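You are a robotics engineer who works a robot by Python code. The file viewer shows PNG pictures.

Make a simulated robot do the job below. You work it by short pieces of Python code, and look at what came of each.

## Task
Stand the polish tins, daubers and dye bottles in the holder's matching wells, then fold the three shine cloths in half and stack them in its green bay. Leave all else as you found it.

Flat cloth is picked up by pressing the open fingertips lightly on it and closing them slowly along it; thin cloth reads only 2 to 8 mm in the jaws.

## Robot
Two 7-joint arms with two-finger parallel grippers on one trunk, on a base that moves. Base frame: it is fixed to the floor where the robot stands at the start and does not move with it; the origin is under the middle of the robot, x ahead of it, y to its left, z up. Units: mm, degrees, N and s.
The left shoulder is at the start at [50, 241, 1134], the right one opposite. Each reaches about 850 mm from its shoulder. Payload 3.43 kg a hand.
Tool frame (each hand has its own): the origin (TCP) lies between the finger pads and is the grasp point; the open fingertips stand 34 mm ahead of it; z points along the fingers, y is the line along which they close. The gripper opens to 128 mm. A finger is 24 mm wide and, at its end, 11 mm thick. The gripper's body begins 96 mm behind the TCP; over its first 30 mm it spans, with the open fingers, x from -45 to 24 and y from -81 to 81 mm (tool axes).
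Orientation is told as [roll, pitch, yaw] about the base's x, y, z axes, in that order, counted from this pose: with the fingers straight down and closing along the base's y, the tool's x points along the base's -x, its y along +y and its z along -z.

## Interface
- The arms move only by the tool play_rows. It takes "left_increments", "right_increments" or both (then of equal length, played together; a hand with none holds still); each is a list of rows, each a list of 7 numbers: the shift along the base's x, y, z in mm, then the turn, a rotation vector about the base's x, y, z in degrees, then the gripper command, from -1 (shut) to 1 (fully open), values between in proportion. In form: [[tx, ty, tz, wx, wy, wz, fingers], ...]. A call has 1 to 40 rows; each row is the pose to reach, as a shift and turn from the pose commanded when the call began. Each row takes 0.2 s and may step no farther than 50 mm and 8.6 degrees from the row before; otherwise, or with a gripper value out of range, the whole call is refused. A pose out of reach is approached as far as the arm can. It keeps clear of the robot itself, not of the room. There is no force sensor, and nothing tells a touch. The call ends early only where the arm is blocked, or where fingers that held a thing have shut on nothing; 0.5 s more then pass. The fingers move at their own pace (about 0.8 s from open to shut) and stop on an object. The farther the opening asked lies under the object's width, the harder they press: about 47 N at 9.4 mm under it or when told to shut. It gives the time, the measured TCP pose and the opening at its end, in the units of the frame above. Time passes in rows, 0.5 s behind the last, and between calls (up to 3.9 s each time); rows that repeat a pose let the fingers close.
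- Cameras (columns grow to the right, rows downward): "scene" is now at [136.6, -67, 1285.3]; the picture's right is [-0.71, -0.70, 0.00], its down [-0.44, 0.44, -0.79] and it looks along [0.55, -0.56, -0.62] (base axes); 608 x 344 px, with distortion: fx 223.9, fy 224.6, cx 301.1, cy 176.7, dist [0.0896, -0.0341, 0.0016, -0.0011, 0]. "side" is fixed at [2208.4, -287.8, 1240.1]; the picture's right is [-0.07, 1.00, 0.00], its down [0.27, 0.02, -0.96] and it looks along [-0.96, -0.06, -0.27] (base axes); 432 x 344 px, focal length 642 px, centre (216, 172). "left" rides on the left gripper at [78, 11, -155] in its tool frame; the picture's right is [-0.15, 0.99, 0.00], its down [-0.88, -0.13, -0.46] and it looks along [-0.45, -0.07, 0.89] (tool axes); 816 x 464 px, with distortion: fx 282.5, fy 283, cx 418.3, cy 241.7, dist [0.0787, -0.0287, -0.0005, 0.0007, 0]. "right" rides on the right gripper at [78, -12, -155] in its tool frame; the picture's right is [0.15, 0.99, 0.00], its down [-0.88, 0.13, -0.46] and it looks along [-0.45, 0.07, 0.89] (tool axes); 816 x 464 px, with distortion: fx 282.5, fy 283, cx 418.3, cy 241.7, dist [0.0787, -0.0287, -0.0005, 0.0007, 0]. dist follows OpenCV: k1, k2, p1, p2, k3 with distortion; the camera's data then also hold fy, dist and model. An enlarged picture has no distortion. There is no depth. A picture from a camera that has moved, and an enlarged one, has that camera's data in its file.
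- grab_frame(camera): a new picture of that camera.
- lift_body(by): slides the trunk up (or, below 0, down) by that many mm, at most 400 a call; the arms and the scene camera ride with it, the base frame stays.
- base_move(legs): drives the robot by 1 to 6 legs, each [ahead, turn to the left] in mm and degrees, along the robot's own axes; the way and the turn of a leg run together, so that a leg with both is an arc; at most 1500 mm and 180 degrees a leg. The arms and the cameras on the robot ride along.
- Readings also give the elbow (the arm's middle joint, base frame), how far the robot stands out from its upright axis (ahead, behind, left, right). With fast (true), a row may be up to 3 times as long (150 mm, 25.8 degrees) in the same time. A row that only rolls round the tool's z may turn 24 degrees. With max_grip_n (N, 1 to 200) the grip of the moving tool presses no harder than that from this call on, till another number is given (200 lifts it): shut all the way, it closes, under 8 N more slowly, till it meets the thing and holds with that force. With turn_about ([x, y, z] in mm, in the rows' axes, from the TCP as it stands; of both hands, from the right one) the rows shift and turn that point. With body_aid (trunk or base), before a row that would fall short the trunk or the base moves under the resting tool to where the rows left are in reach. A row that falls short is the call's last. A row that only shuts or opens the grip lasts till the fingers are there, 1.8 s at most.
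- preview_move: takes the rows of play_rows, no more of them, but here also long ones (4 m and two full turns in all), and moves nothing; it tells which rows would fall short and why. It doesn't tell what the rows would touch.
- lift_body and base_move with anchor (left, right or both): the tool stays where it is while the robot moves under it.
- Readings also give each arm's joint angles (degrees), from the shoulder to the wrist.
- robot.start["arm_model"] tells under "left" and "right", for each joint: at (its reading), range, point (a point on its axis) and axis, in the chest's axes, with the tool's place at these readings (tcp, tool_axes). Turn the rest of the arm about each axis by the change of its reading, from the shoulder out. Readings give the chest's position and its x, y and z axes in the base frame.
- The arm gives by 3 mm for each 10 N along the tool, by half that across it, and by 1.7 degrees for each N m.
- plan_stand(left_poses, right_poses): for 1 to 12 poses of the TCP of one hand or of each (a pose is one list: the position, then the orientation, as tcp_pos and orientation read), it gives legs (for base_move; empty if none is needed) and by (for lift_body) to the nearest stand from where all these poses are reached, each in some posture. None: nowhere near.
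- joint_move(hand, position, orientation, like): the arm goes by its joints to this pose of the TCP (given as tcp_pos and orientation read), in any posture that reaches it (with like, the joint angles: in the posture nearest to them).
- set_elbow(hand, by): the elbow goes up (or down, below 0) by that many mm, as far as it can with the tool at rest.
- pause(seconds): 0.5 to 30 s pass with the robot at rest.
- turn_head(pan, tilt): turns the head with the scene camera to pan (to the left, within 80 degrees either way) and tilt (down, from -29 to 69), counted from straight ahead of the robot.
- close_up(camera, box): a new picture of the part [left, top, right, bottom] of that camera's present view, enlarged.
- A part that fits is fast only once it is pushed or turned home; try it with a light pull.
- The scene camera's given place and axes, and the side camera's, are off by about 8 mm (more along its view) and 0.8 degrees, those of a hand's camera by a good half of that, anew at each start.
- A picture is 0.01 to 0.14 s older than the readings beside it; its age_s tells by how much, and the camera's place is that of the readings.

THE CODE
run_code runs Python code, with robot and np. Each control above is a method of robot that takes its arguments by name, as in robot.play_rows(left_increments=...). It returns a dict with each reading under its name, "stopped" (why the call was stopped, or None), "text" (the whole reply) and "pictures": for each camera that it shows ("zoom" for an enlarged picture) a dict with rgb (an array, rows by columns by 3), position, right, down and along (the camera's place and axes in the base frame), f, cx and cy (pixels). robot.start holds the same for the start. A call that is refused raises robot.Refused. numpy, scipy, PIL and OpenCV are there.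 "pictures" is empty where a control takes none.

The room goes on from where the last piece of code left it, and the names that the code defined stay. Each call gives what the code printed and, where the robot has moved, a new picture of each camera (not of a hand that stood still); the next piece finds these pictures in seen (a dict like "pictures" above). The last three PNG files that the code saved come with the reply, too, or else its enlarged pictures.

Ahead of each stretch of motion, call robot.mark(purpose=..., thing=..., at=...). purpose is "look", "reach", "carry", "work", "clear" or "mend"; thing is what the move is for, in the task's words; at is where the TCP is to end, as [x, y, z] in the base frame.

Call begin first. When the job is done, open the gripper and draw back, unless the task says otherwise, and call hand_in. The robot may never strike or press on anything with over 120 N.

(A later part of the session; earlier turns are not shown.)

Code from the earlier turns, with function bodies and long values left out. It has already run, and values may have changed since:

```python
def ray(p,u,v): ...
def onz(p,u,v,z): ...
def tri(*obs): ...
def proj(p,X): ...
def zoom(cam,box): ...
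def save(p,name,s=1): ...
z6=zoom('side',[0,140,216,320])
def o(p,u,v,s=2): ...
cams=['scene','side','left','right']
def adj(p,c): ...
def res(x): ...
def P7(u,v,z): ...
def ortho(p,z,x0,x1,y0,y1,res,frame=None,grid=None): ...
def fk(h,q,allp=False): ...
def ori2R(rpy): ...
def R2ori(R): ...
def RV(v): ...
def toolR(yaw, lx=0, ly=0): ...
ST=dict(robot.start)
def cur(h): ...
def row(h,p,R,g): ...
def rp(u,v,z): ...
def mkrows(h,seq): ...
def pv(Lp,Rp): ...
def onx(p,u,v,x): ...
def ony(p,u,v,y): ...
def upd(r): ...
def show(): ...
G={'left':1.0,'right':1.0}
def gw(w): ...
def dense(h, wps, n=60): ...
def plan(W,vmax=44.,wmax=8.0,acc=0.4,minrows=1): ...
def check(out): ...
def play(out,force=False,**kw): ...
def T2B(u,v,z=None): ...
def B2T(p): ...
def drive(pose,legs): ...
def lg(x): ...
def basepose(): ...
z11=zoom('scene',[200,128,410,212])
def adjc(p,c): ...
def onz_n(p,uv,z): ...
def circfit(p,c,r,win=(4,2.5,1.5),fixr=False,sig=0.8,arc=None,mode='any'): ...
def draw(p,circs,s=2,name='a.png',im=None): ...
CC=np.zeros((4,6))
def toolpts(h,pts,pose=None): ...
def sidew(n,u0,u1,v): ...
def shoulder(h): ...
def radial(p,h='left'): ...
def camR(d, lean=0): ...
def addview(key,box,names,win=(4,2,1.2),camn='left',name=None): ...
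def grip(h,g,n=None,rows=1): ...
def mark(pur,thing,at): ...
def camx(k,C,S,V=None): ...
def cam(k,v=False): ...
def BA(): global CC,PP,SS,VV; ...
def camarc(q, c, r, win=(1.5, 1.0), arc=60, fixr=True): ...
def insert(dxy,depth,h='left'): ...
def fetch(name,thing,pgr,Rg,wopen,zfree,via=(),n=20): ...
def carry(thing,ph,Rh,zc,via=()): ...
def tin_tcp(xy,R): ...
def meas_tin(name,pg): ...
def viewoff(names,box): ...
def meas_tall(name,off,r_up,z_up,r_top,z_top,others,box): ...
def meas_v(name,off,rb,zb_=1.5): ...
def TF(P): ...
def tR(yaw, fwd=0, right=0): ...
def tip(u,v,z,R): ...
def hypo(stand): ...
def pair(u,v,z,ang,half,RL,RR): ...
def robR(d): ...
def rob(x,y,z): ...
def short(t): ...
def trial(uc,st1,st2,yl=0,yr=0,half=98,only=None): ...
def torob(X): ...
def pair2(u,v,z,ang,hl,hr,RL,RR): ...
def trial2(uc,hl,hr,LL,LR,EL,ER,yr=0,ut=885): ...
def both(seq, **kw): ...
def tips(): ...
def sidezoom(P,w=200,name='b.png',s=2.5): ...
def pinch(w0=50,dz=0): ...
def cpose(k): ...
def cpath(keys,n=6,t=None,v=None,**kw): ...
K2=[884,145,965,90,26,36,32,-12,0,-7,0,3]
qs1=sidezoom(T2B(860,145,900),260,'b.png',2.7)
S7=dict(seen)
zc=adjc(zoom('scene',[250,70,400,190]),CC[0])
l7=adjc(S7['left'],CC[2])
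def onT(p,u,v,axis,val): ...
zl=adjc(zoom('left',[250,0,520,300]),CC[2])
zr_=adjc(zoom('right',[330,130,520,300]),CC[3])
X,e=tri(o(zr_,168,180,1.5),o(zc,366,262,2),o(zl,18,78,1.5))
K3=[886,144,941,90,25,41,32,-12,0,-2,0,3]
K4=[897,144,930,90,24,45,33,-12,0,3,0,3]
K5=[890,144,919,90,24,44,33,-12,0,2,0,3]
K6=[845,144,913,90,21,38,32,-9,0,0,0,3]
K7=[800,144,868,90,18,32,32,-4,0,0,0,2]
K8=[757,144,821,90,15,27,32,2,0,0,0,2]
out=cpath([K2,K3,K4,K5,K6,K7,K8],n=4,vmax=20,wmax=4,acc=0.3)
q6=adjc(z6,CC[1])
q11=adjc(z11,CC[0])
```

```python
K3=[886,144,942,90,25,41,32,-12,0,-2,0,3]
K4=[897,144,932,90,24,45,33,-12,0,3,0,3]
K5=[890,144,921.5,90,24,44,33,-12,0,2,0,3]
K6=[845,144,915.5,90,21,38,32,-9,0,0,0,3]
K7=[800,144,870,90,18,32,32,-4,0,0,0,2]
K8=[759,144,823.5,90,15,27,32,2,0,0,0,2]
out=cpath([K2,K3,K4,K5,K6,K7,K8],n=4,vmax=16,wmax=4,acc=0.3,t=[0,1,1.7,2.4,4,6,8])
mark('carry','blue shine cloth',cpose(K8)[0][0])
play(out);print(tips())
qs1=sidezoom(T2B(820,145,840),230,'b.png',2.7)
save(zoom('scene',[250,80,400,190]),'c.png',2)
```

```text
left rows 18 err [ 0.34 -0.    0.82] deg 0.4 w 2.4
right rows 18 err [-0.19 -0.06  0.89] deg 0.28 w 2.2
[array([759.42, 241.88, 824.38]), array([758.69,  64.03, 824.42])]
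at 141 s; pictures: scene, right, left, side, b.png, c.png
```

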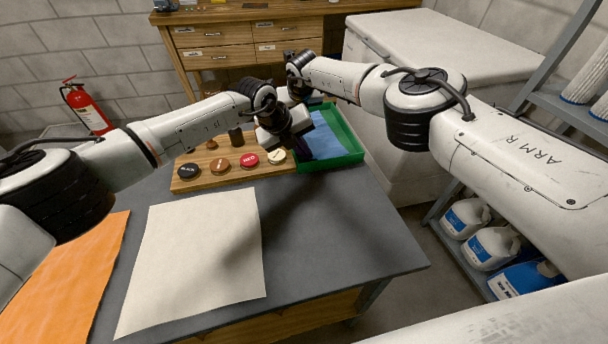

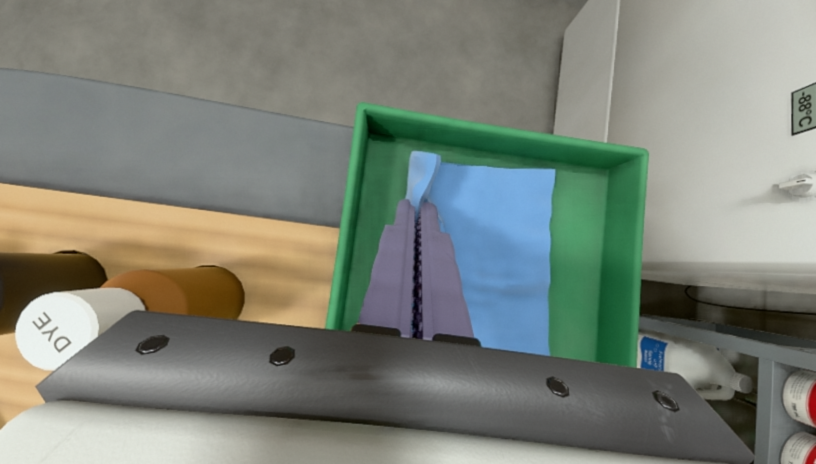

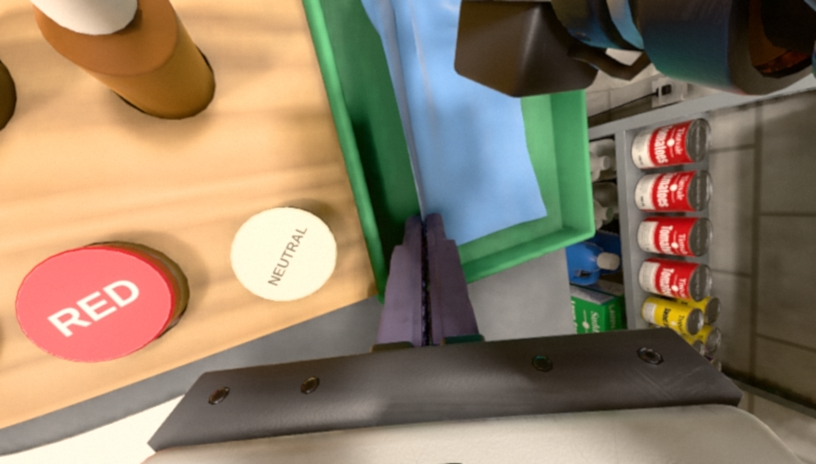

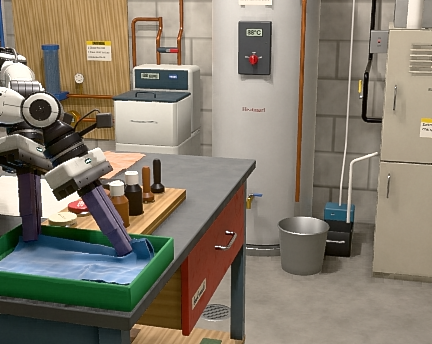

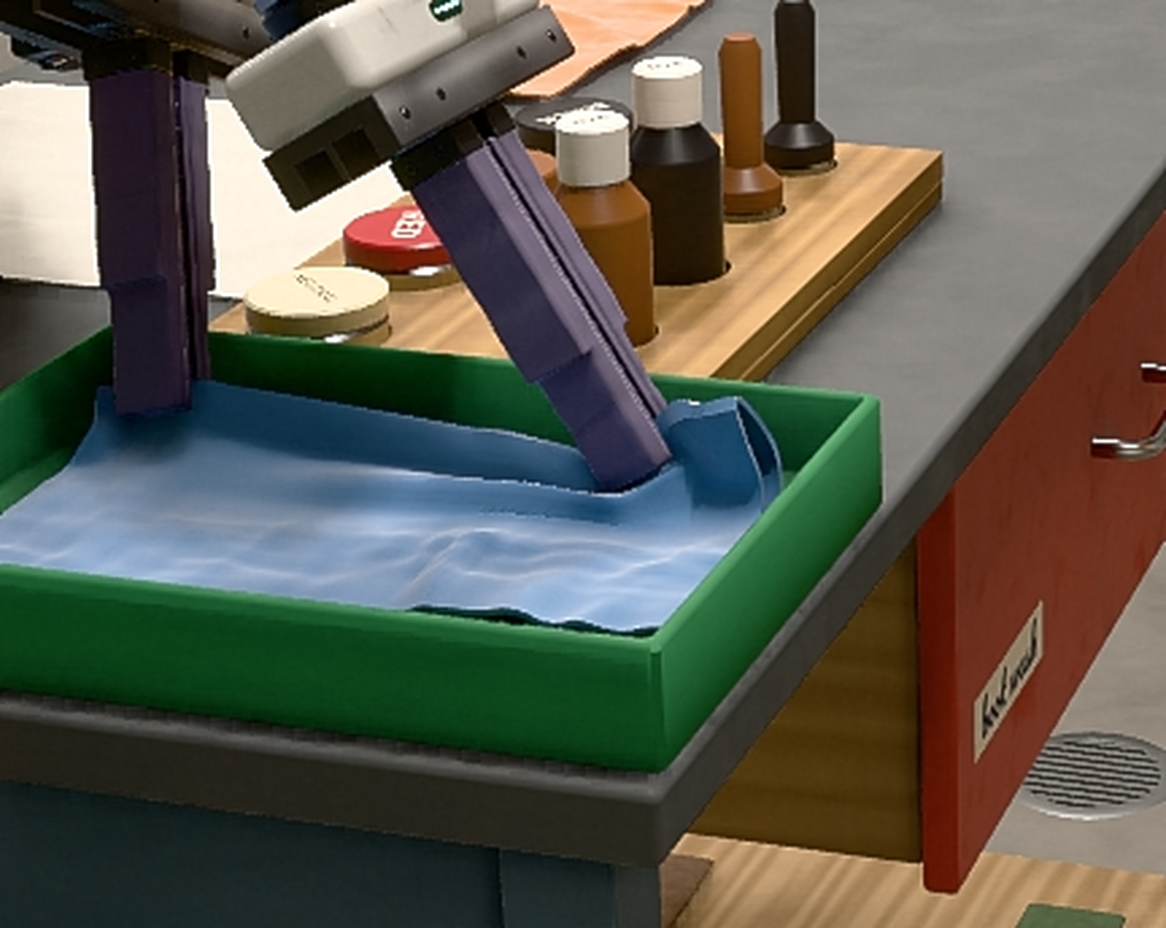

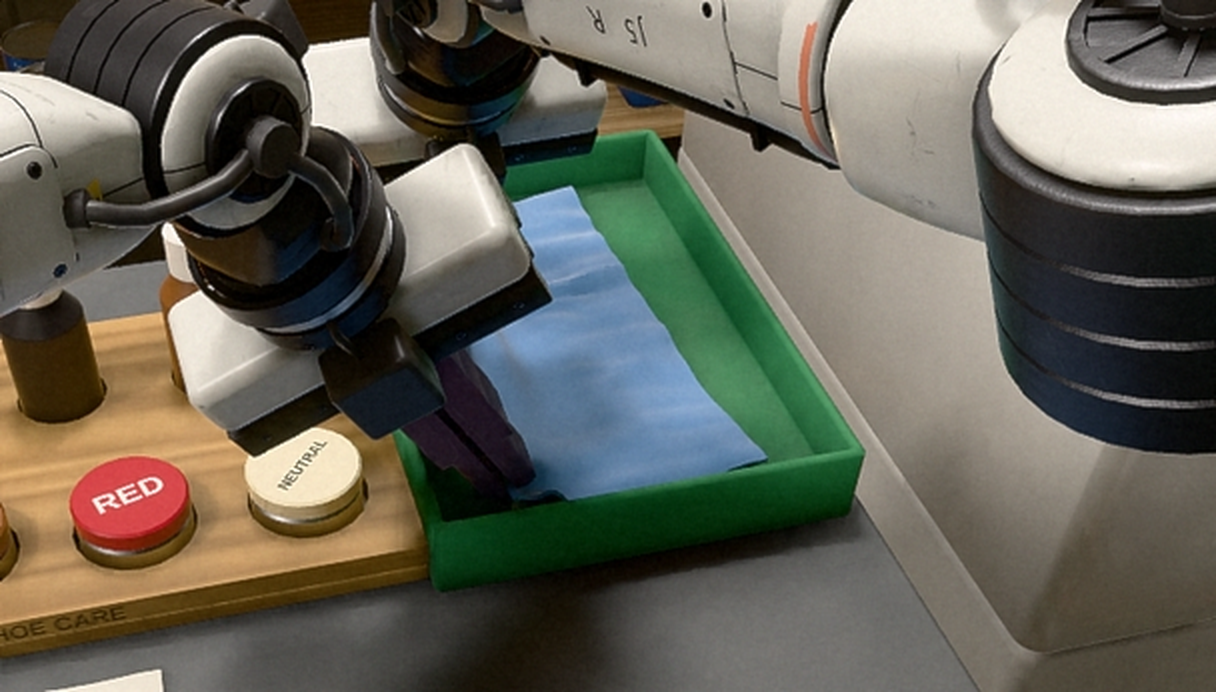

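```python
mark('clear','blue shine cloth',cpose([748,144,900,90,15,27,30,0,0,0,0,2])[0][0])
grip(['left','right'],gw(20))
K9=[750,144,850,90,15,27,32,2,0,0,0,2]
K10=[745,165,925,88,13,24,27,0,0,0,0,0]
uc,vc=466.5,436.5
K11=[640,330,950,45,6,10,10,0,10,0,0,0]
K12=[uc,vc,880,0,0,0,0,0,20,0,0,0]
out=cpath([K8,K9,K10],n=4,vmax=30,wmax=6,acc=0.4,t=[0,1,3]);print(check(out),len(out['left']))
qs1=sidezoom(T2B(820,145,840),230,'b.png',2.7)
```

```text
grip [20.2, 20.2]
every row is in reach 6
at 142 s; pictures: scene, right, left, side, b.png
```

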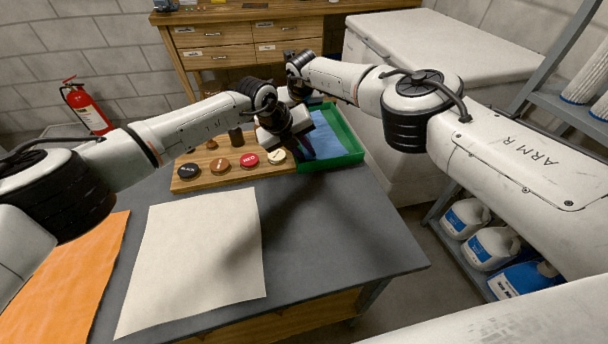

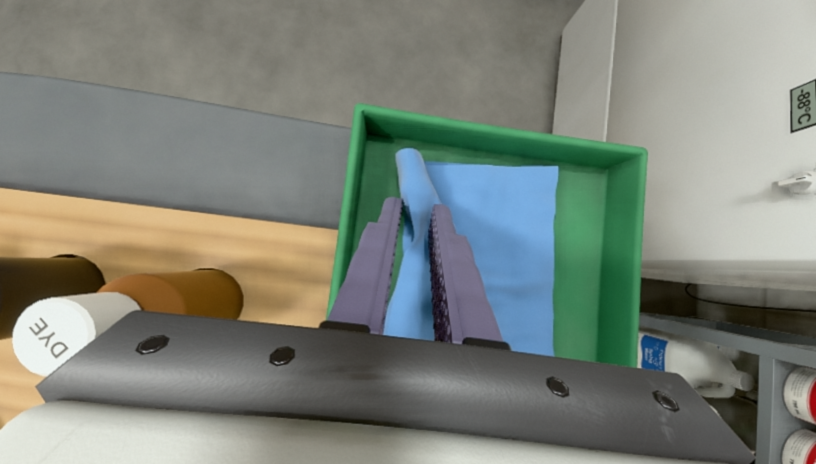

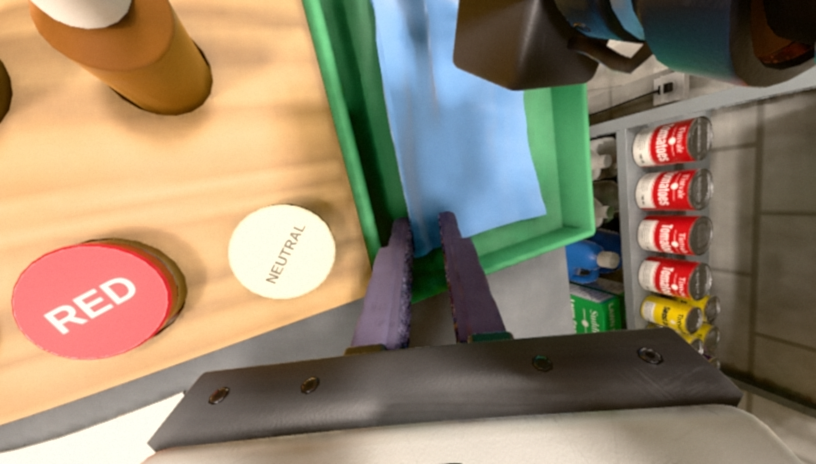

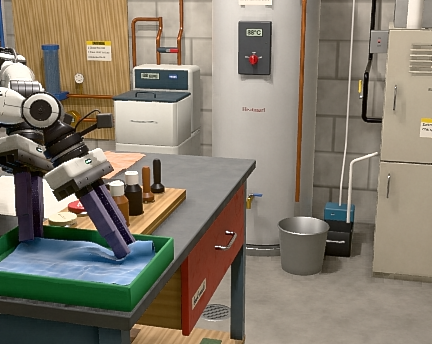

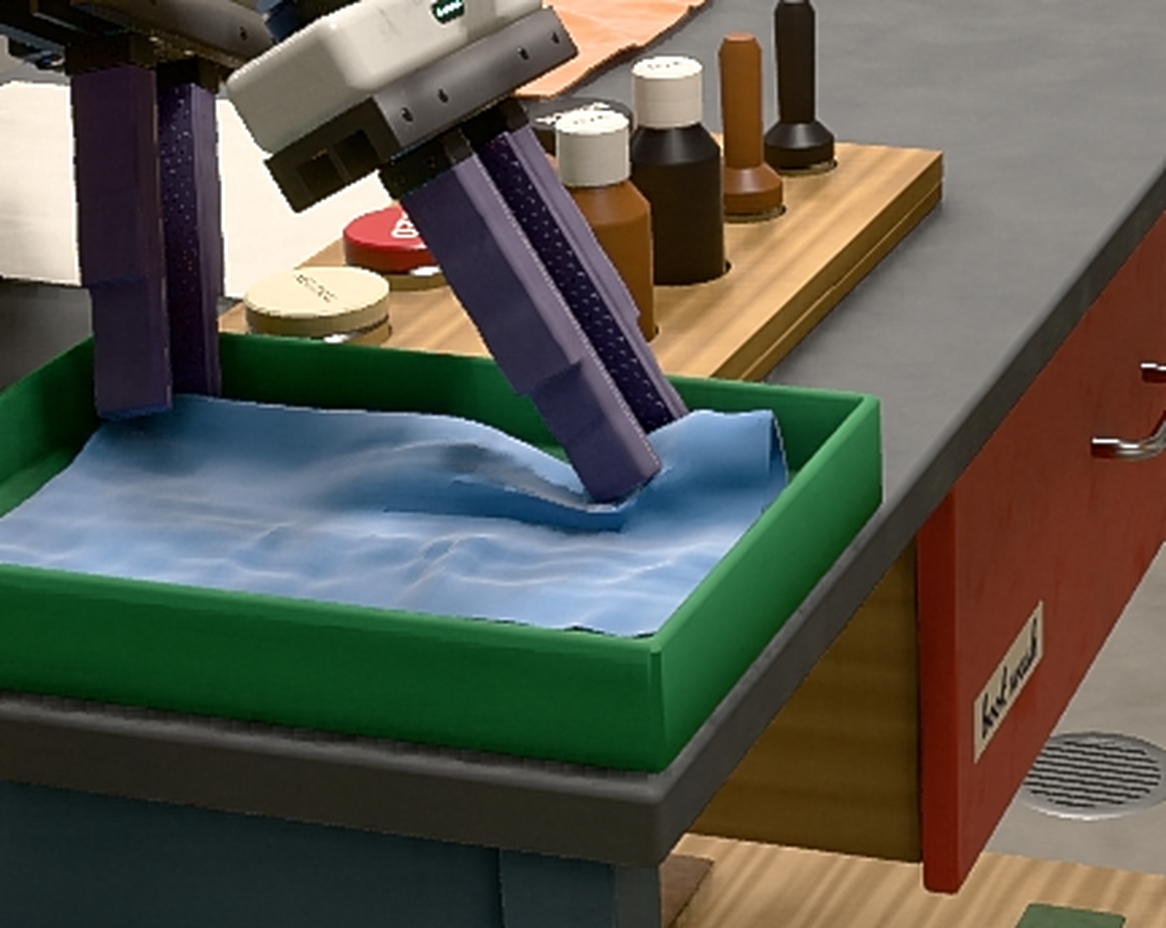

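```python
K10=[745,175,950,84,13,24,27,0,0,0,0,0]
out=cpath([K8,K9,K10],n=4,vmax=30,wmax=6,acc=0.4,t=[0,1,3.5]);play(out)
qs1=sidezoom(T2B(820,145,840),230,'b.png',2.7)
S8=dict(seen)
def baymap(name='a.png',z=814):
    ims=[ortho(adjc(robot.grab_frame(camera=c)['pictures'][c],CC[cams.index(c)]),z,690,930,-310,20,0.5,TF,50) for c in('left','right','scene')]
    save(np.hstack(ims),name)
baymap()
```

```text
left rows 7 err [ 0.28  0.04 -0.71] deg 0.25 w 20.2
right rows 7 err [ 0.7  -0.33 -0.19] deg 0.44 w 20.2
at 144 s; pictures: scene, right, left, side, b.png, a.png
```

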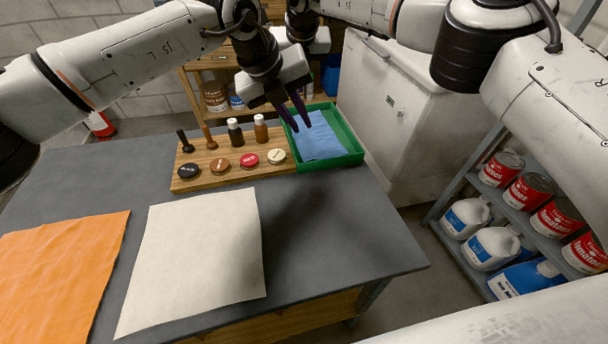

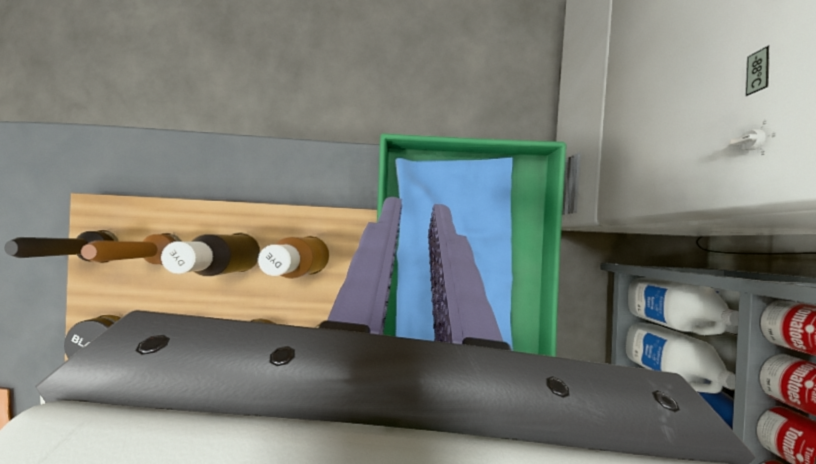

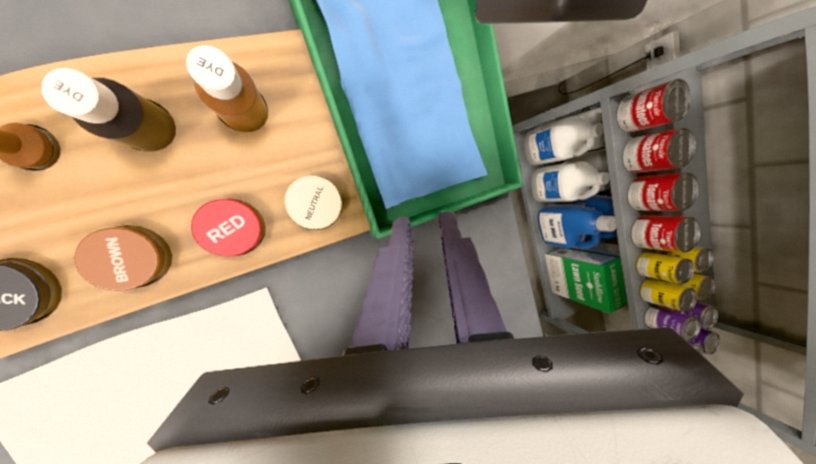

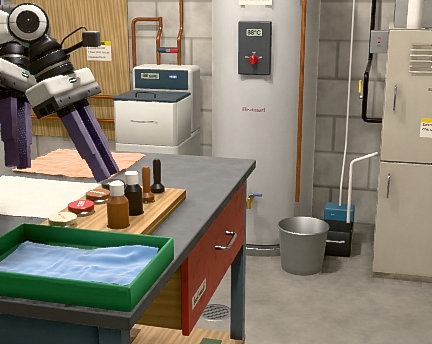

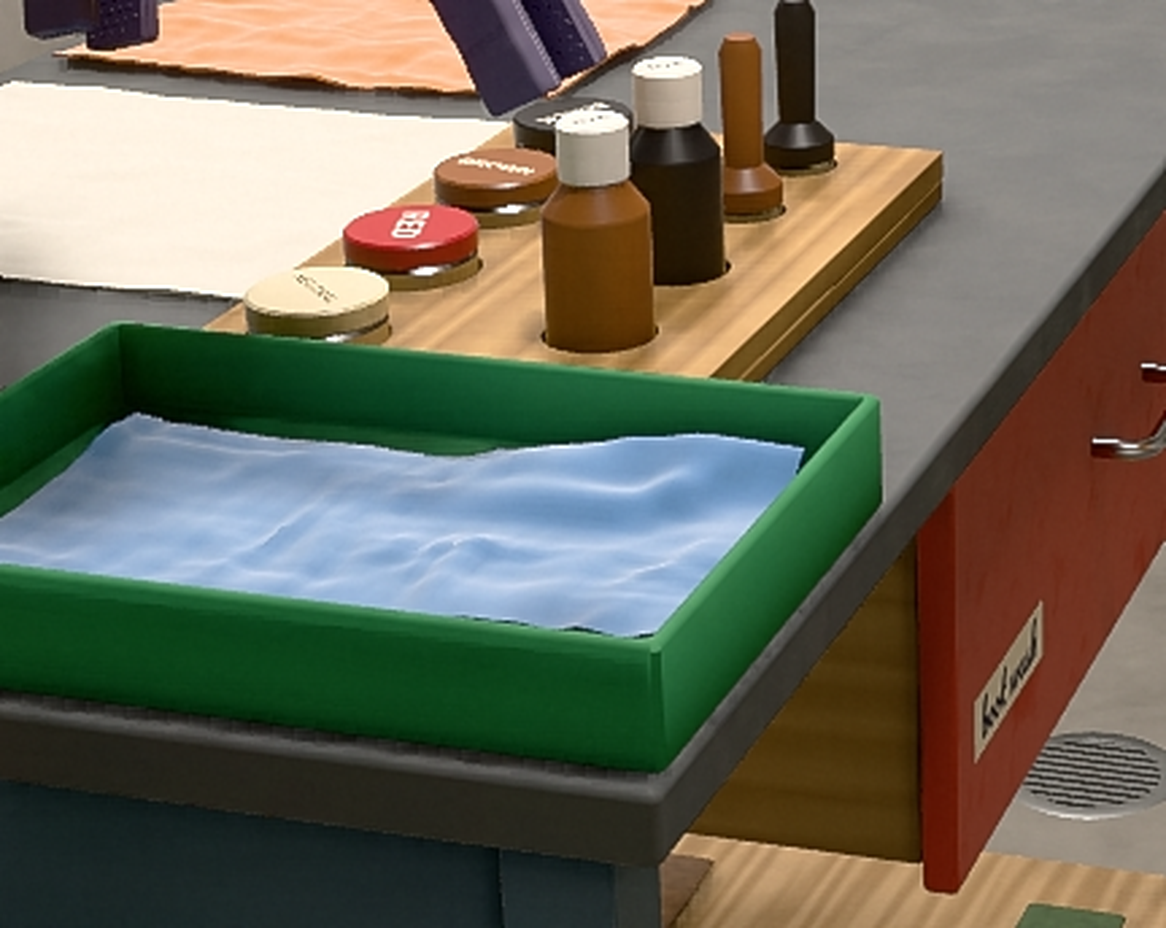

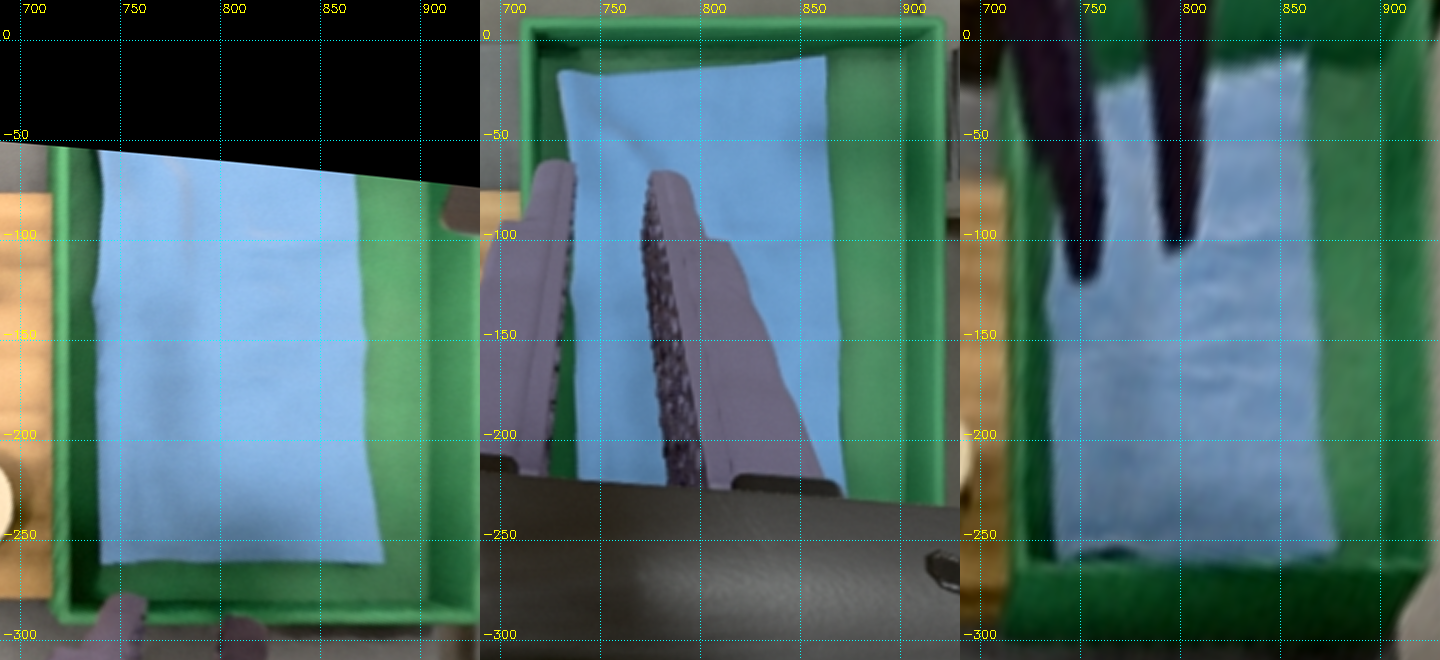

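```python
zA=zoom('side',[40,235,170,300]);save(zA,'a.png',3)
zB=zoom('scene',[280,105,370,175]);save(zB,'b.png',2)
zC=zoom('left',[370,120,520,220]);save(zC,'c.png',1.5)
```

```text
at 144 s; pictures: a.png, b.png, c.png
```

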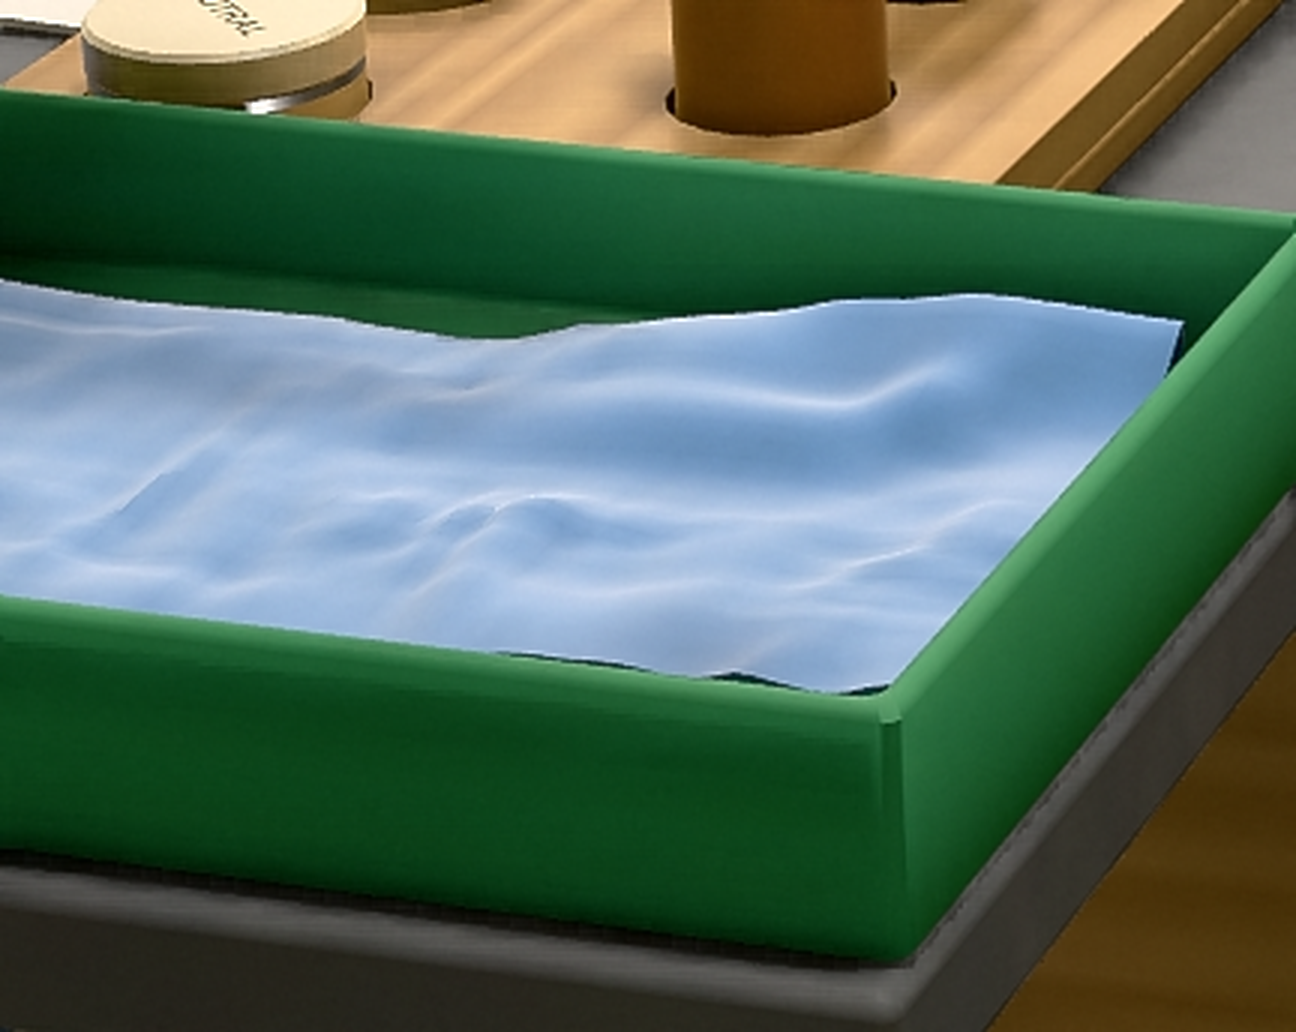

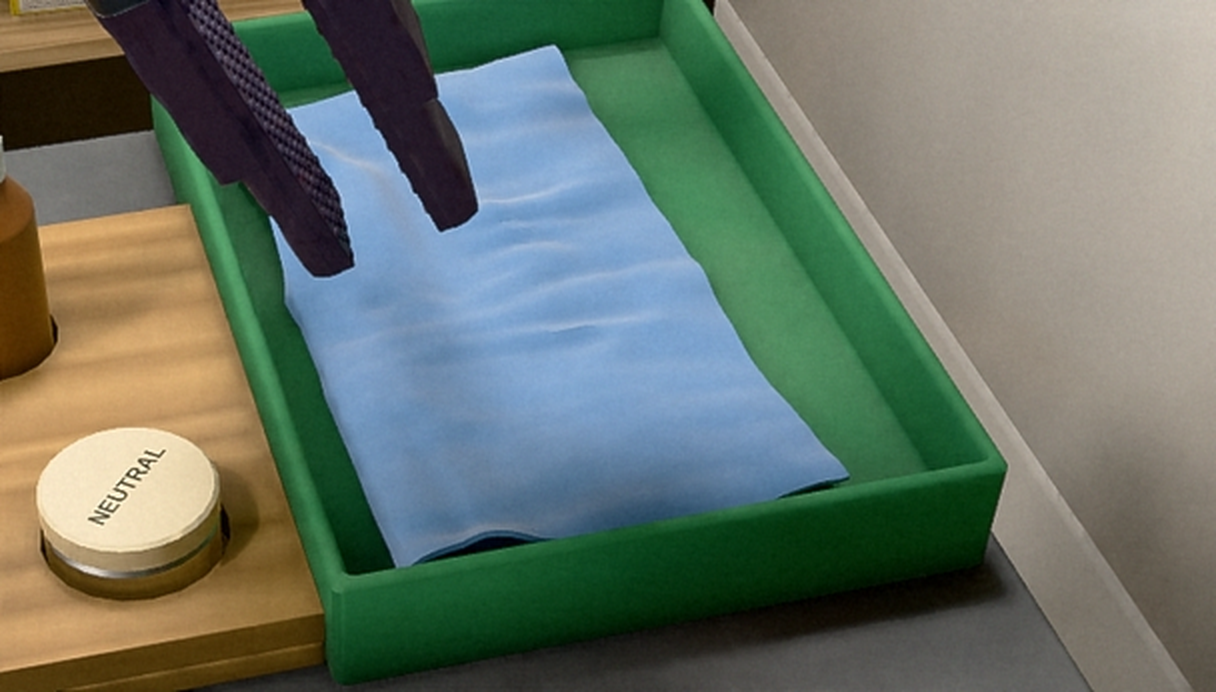

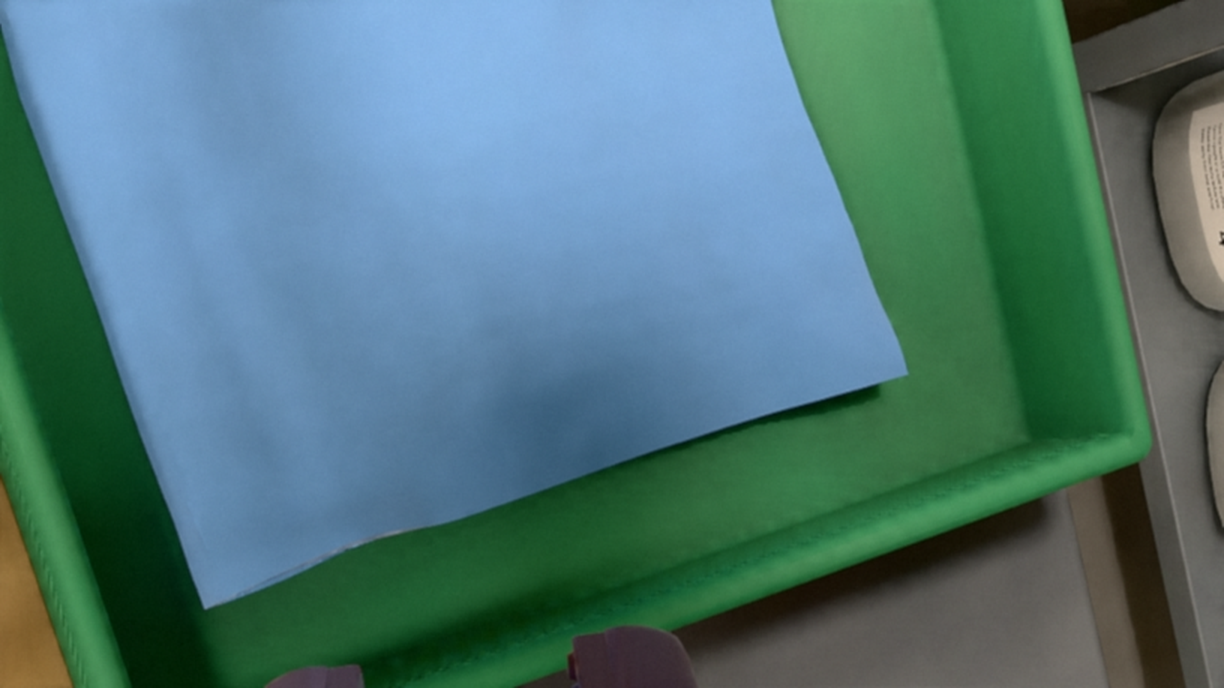

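```python
qA=adjc(zA,CC[1]);qB=adjc(zB,CC[0]);qC=adjc(zC,CC[2]);r8=adjc(S8['right'],CC[3])
for n,obs in dict(foldnear=[o(qB,397,567,2),o(qC,204,608,1.5),o(qs1,135,413,2.7)],bump=[o(qB,492,533,2),o(qC,395,532,1.5)],cornernear=[o(qB,848,477,2),o(qC,907,374,1.5)],cornerfar=[o(qB,555,45,2),(r8,512,157)],foldfar=[o(qA,1182,322,3),(r8,396,158)]).items():
    X,e=tri(*obs);print(n,B2T(X),e)
for uv in((0,280),(330,318),(480,338),(830,300),(980,294)):print(onT(*o(qA,*uv,3),0,741))
for uv in((520,655),(700,677),(740,673),(830,691)):print(onT(*o(qA,*uv,3),0,864))
```

```text
foldnear [740.3  263.5  815.02] [1.8, 1.6, 2.4]
bump [771.16 259.55 819.53] [3.7, 3.7]
cornernear [877.49 261.63 818.05] [1.4, 1.4]
cornerfar [849.68   0.99 803.13] [17.2, 17.2]
foldfar [740.22  21.51 824.97] [3.6, 3.6]
[741.   239.59 811.96]
[741.   175.54 811.42]
[741.   147.04 810.66]
[741.    81.2  824.55]
[741.    53.78 828.48]
[864.    80.77 815.1 ]
[864.    51.05 815.03]
[864.    44.44 816.5 ]
[864.    29.86 815.3 ]
at 144 s; pictures: none, as the robot has not moved
```

```python
uc,vc=466.5,438.5
def setg(out,g,a=0.2,b=0.7):
    for h,s in out.items():
        N=len(s);out[h]=[(p,R,float(np.interp((i+1)/N,[a,b],[G[h],g]))) for i,(p,R,_) in enumerate(s)]
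    return out
def laykeys(dz,ue,v=145,yr=0):
    return [[884,v,965+dz,90,26,36,32,-12,yr,-7,0,3],[886,v,942,90,25,41,32,-12,yr,-2,0,3],[897,v,933+dz*.6,90,24,45,33,-12,yr,3,0,3],[890,v,921.5+dz,90,24,44,33,-12,yr,2,0,3],[847,v,915.5+dz,90,21,38,32,-9,yr,0,0,3],[803,v,870+dz,90,18,32,32,-4,yr,0,0,2],[ue,v,823.5+dz,90,15,27,32,2,yr,0,0,2]]
for yr in(0,8,15):
    keys=[K10,[620,320,955,42,6,10,10,0,yr/2,0,0,0],[uc,vc,860,0,0,0,0,0,yr,0,0,0],[uc,vc,797,0,0,0,0,0,yr,0,0,0],[uc,vc,960,0,0,0,0,0,yr,0,0,0],[690,325,980,45,12,18,15,-7,yr/2,0,0,2]]+laykeys(5,763)
    out=cpath(keys,n=3);print(yr,short(check(out)),len(out['left']))
```

```text
0 OK 37
8 OK 37
15 OK 37
at 144 s; pictures: scene, side
```

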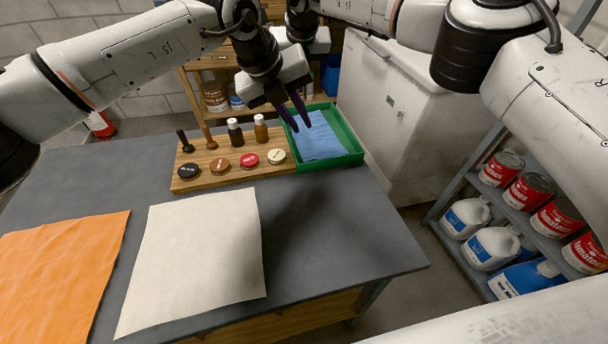

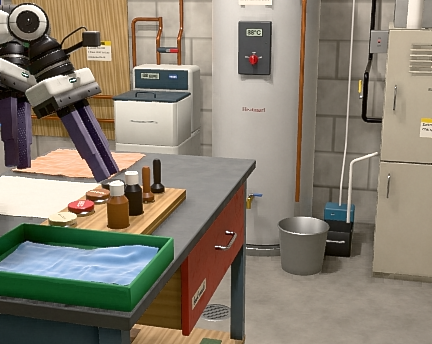

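```python
yr=4
keys=[K10,[620,330,950,40,6,10,10,0,yr/2,0,0,0],[uc+8,vc-4,865,2,0,0,0,0,yr,0,0,0],[uc,vc,812,0,0,0,0,0,yr,0,0,0],[uc,vc,798.5,0,0,0,0,0,yr,0,0,0]]
out=setg(cpath(keys,n=5,t=[0,3,6,7,7.6],v=[1,1,1,0.4,0.12],acc=0.3),gw(50),0.15,0.55)
mark('reach','white shine cloth',cpose(keys[-1])[0][0])
play(out);print(tips())
tz=[t[2] for t in tips()]
if min(tz)>799.8 and max(tz)<804:
    mark('work','white shine cloth',cur('left')[0])
    r=pinch(50)
    if r.get('stopped') and min(ST['left_grip_width'],ST['right_grip_width'])>20:pinch(round(ST['left_grip_width']),-2.5)
save(zoom('scene',[100,150,340,344]),'c.png',2)
```

```text
left rows 18 err [-0.45 -0.22  3.  ] deg 0.37 w 50.2
right rows 18 err [-0.7   0.12  2.2 ] deg 0.1 w 50.2
[array([367.22, 438.74, 801.5 ]), array([546.79, 438.52, 800.7 ])]
w 2.4 2.2 [array([367.97, 439.85, 801.5 ]), array([546.17, 438.13, 800.8 ])] 153.1
at 153 s; pictures: scene, right, left, side, c.png
```

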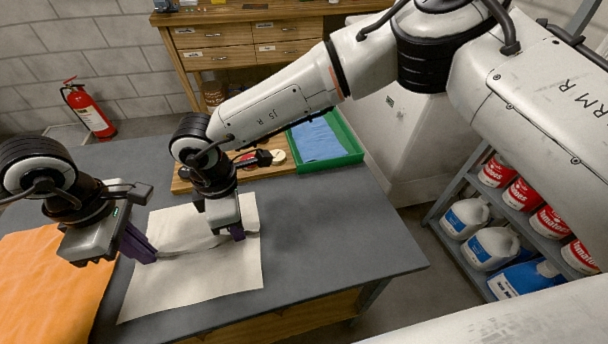

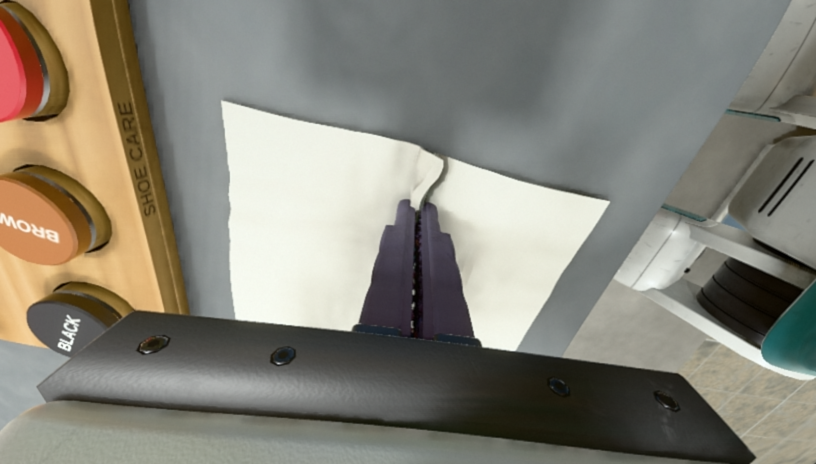

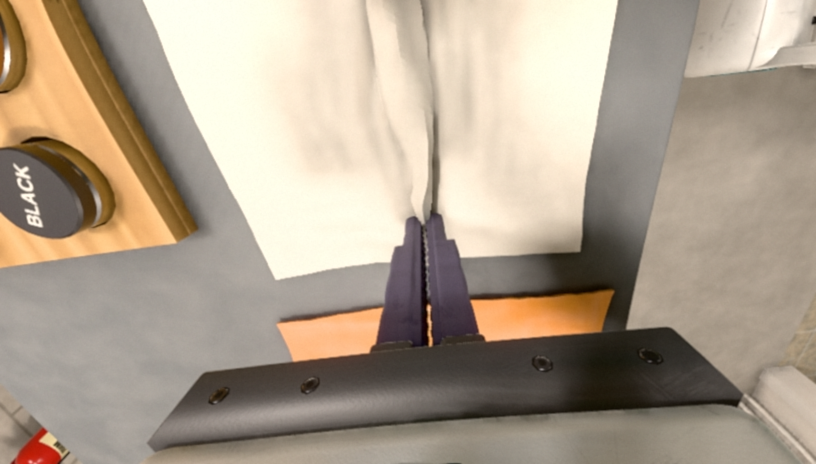

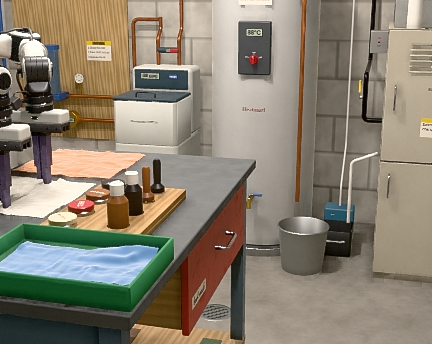

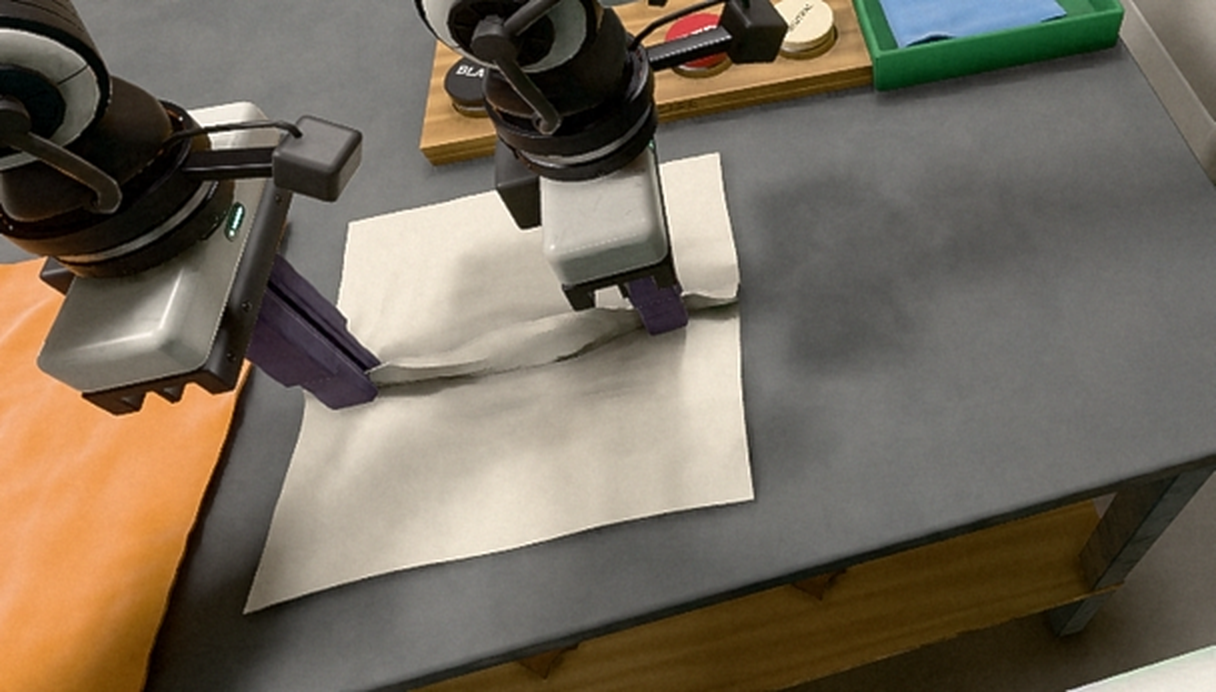

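```python
LK=laykeys(5,763,145,0)
top_=list(LK[0]);top_[2]+=2.6
keys=[[uc,vc,801.2,0,0,0,0,0,yr,0,0,0],[uc+2,vc,915,0,0,0,0,0,yr,0,0,0],[uc+45,vc-10,978,6,0,2,0,0,yr,0,0,0],[705,325,982,45,12,18,15,-7,yr/2,0,0,2],top_]
out=cpath(keys,n=5,t=[0,2,3.4,6.5,10],v=[0.75,0.8,0.9,1,1],vmax=36,wmax=7.5,acc=0.2)
mark('carry','white shine cloth',cpose(LK[0])[0][0])
play(out);print(tips())
qs1=sidezoom(T2B(860,145,900),260,'b.png',2.7)
zc=zoom('scene',[250,70,400,190]);save(zc,'c.png',2);zc=adjc(zc,CC[0])
zl=zoom('left',[250,0,520,300]);save(zl,'a.png',1.5);zl=adjc(zl,CC[2])
```

```text
left rows 25 err [ 0.15  1.49 -2.69] deg 0.54 w 2.4
right rows 25 err [ 0.53 -1.59 -2.43] deg 0.6 w 2.2
[array([876.78, 241.04, 969.82]), array([884.89,  66.71, 970.32])]
at 159 s; pictures: scene, right, left, side, b.png, c.png, a.png
```

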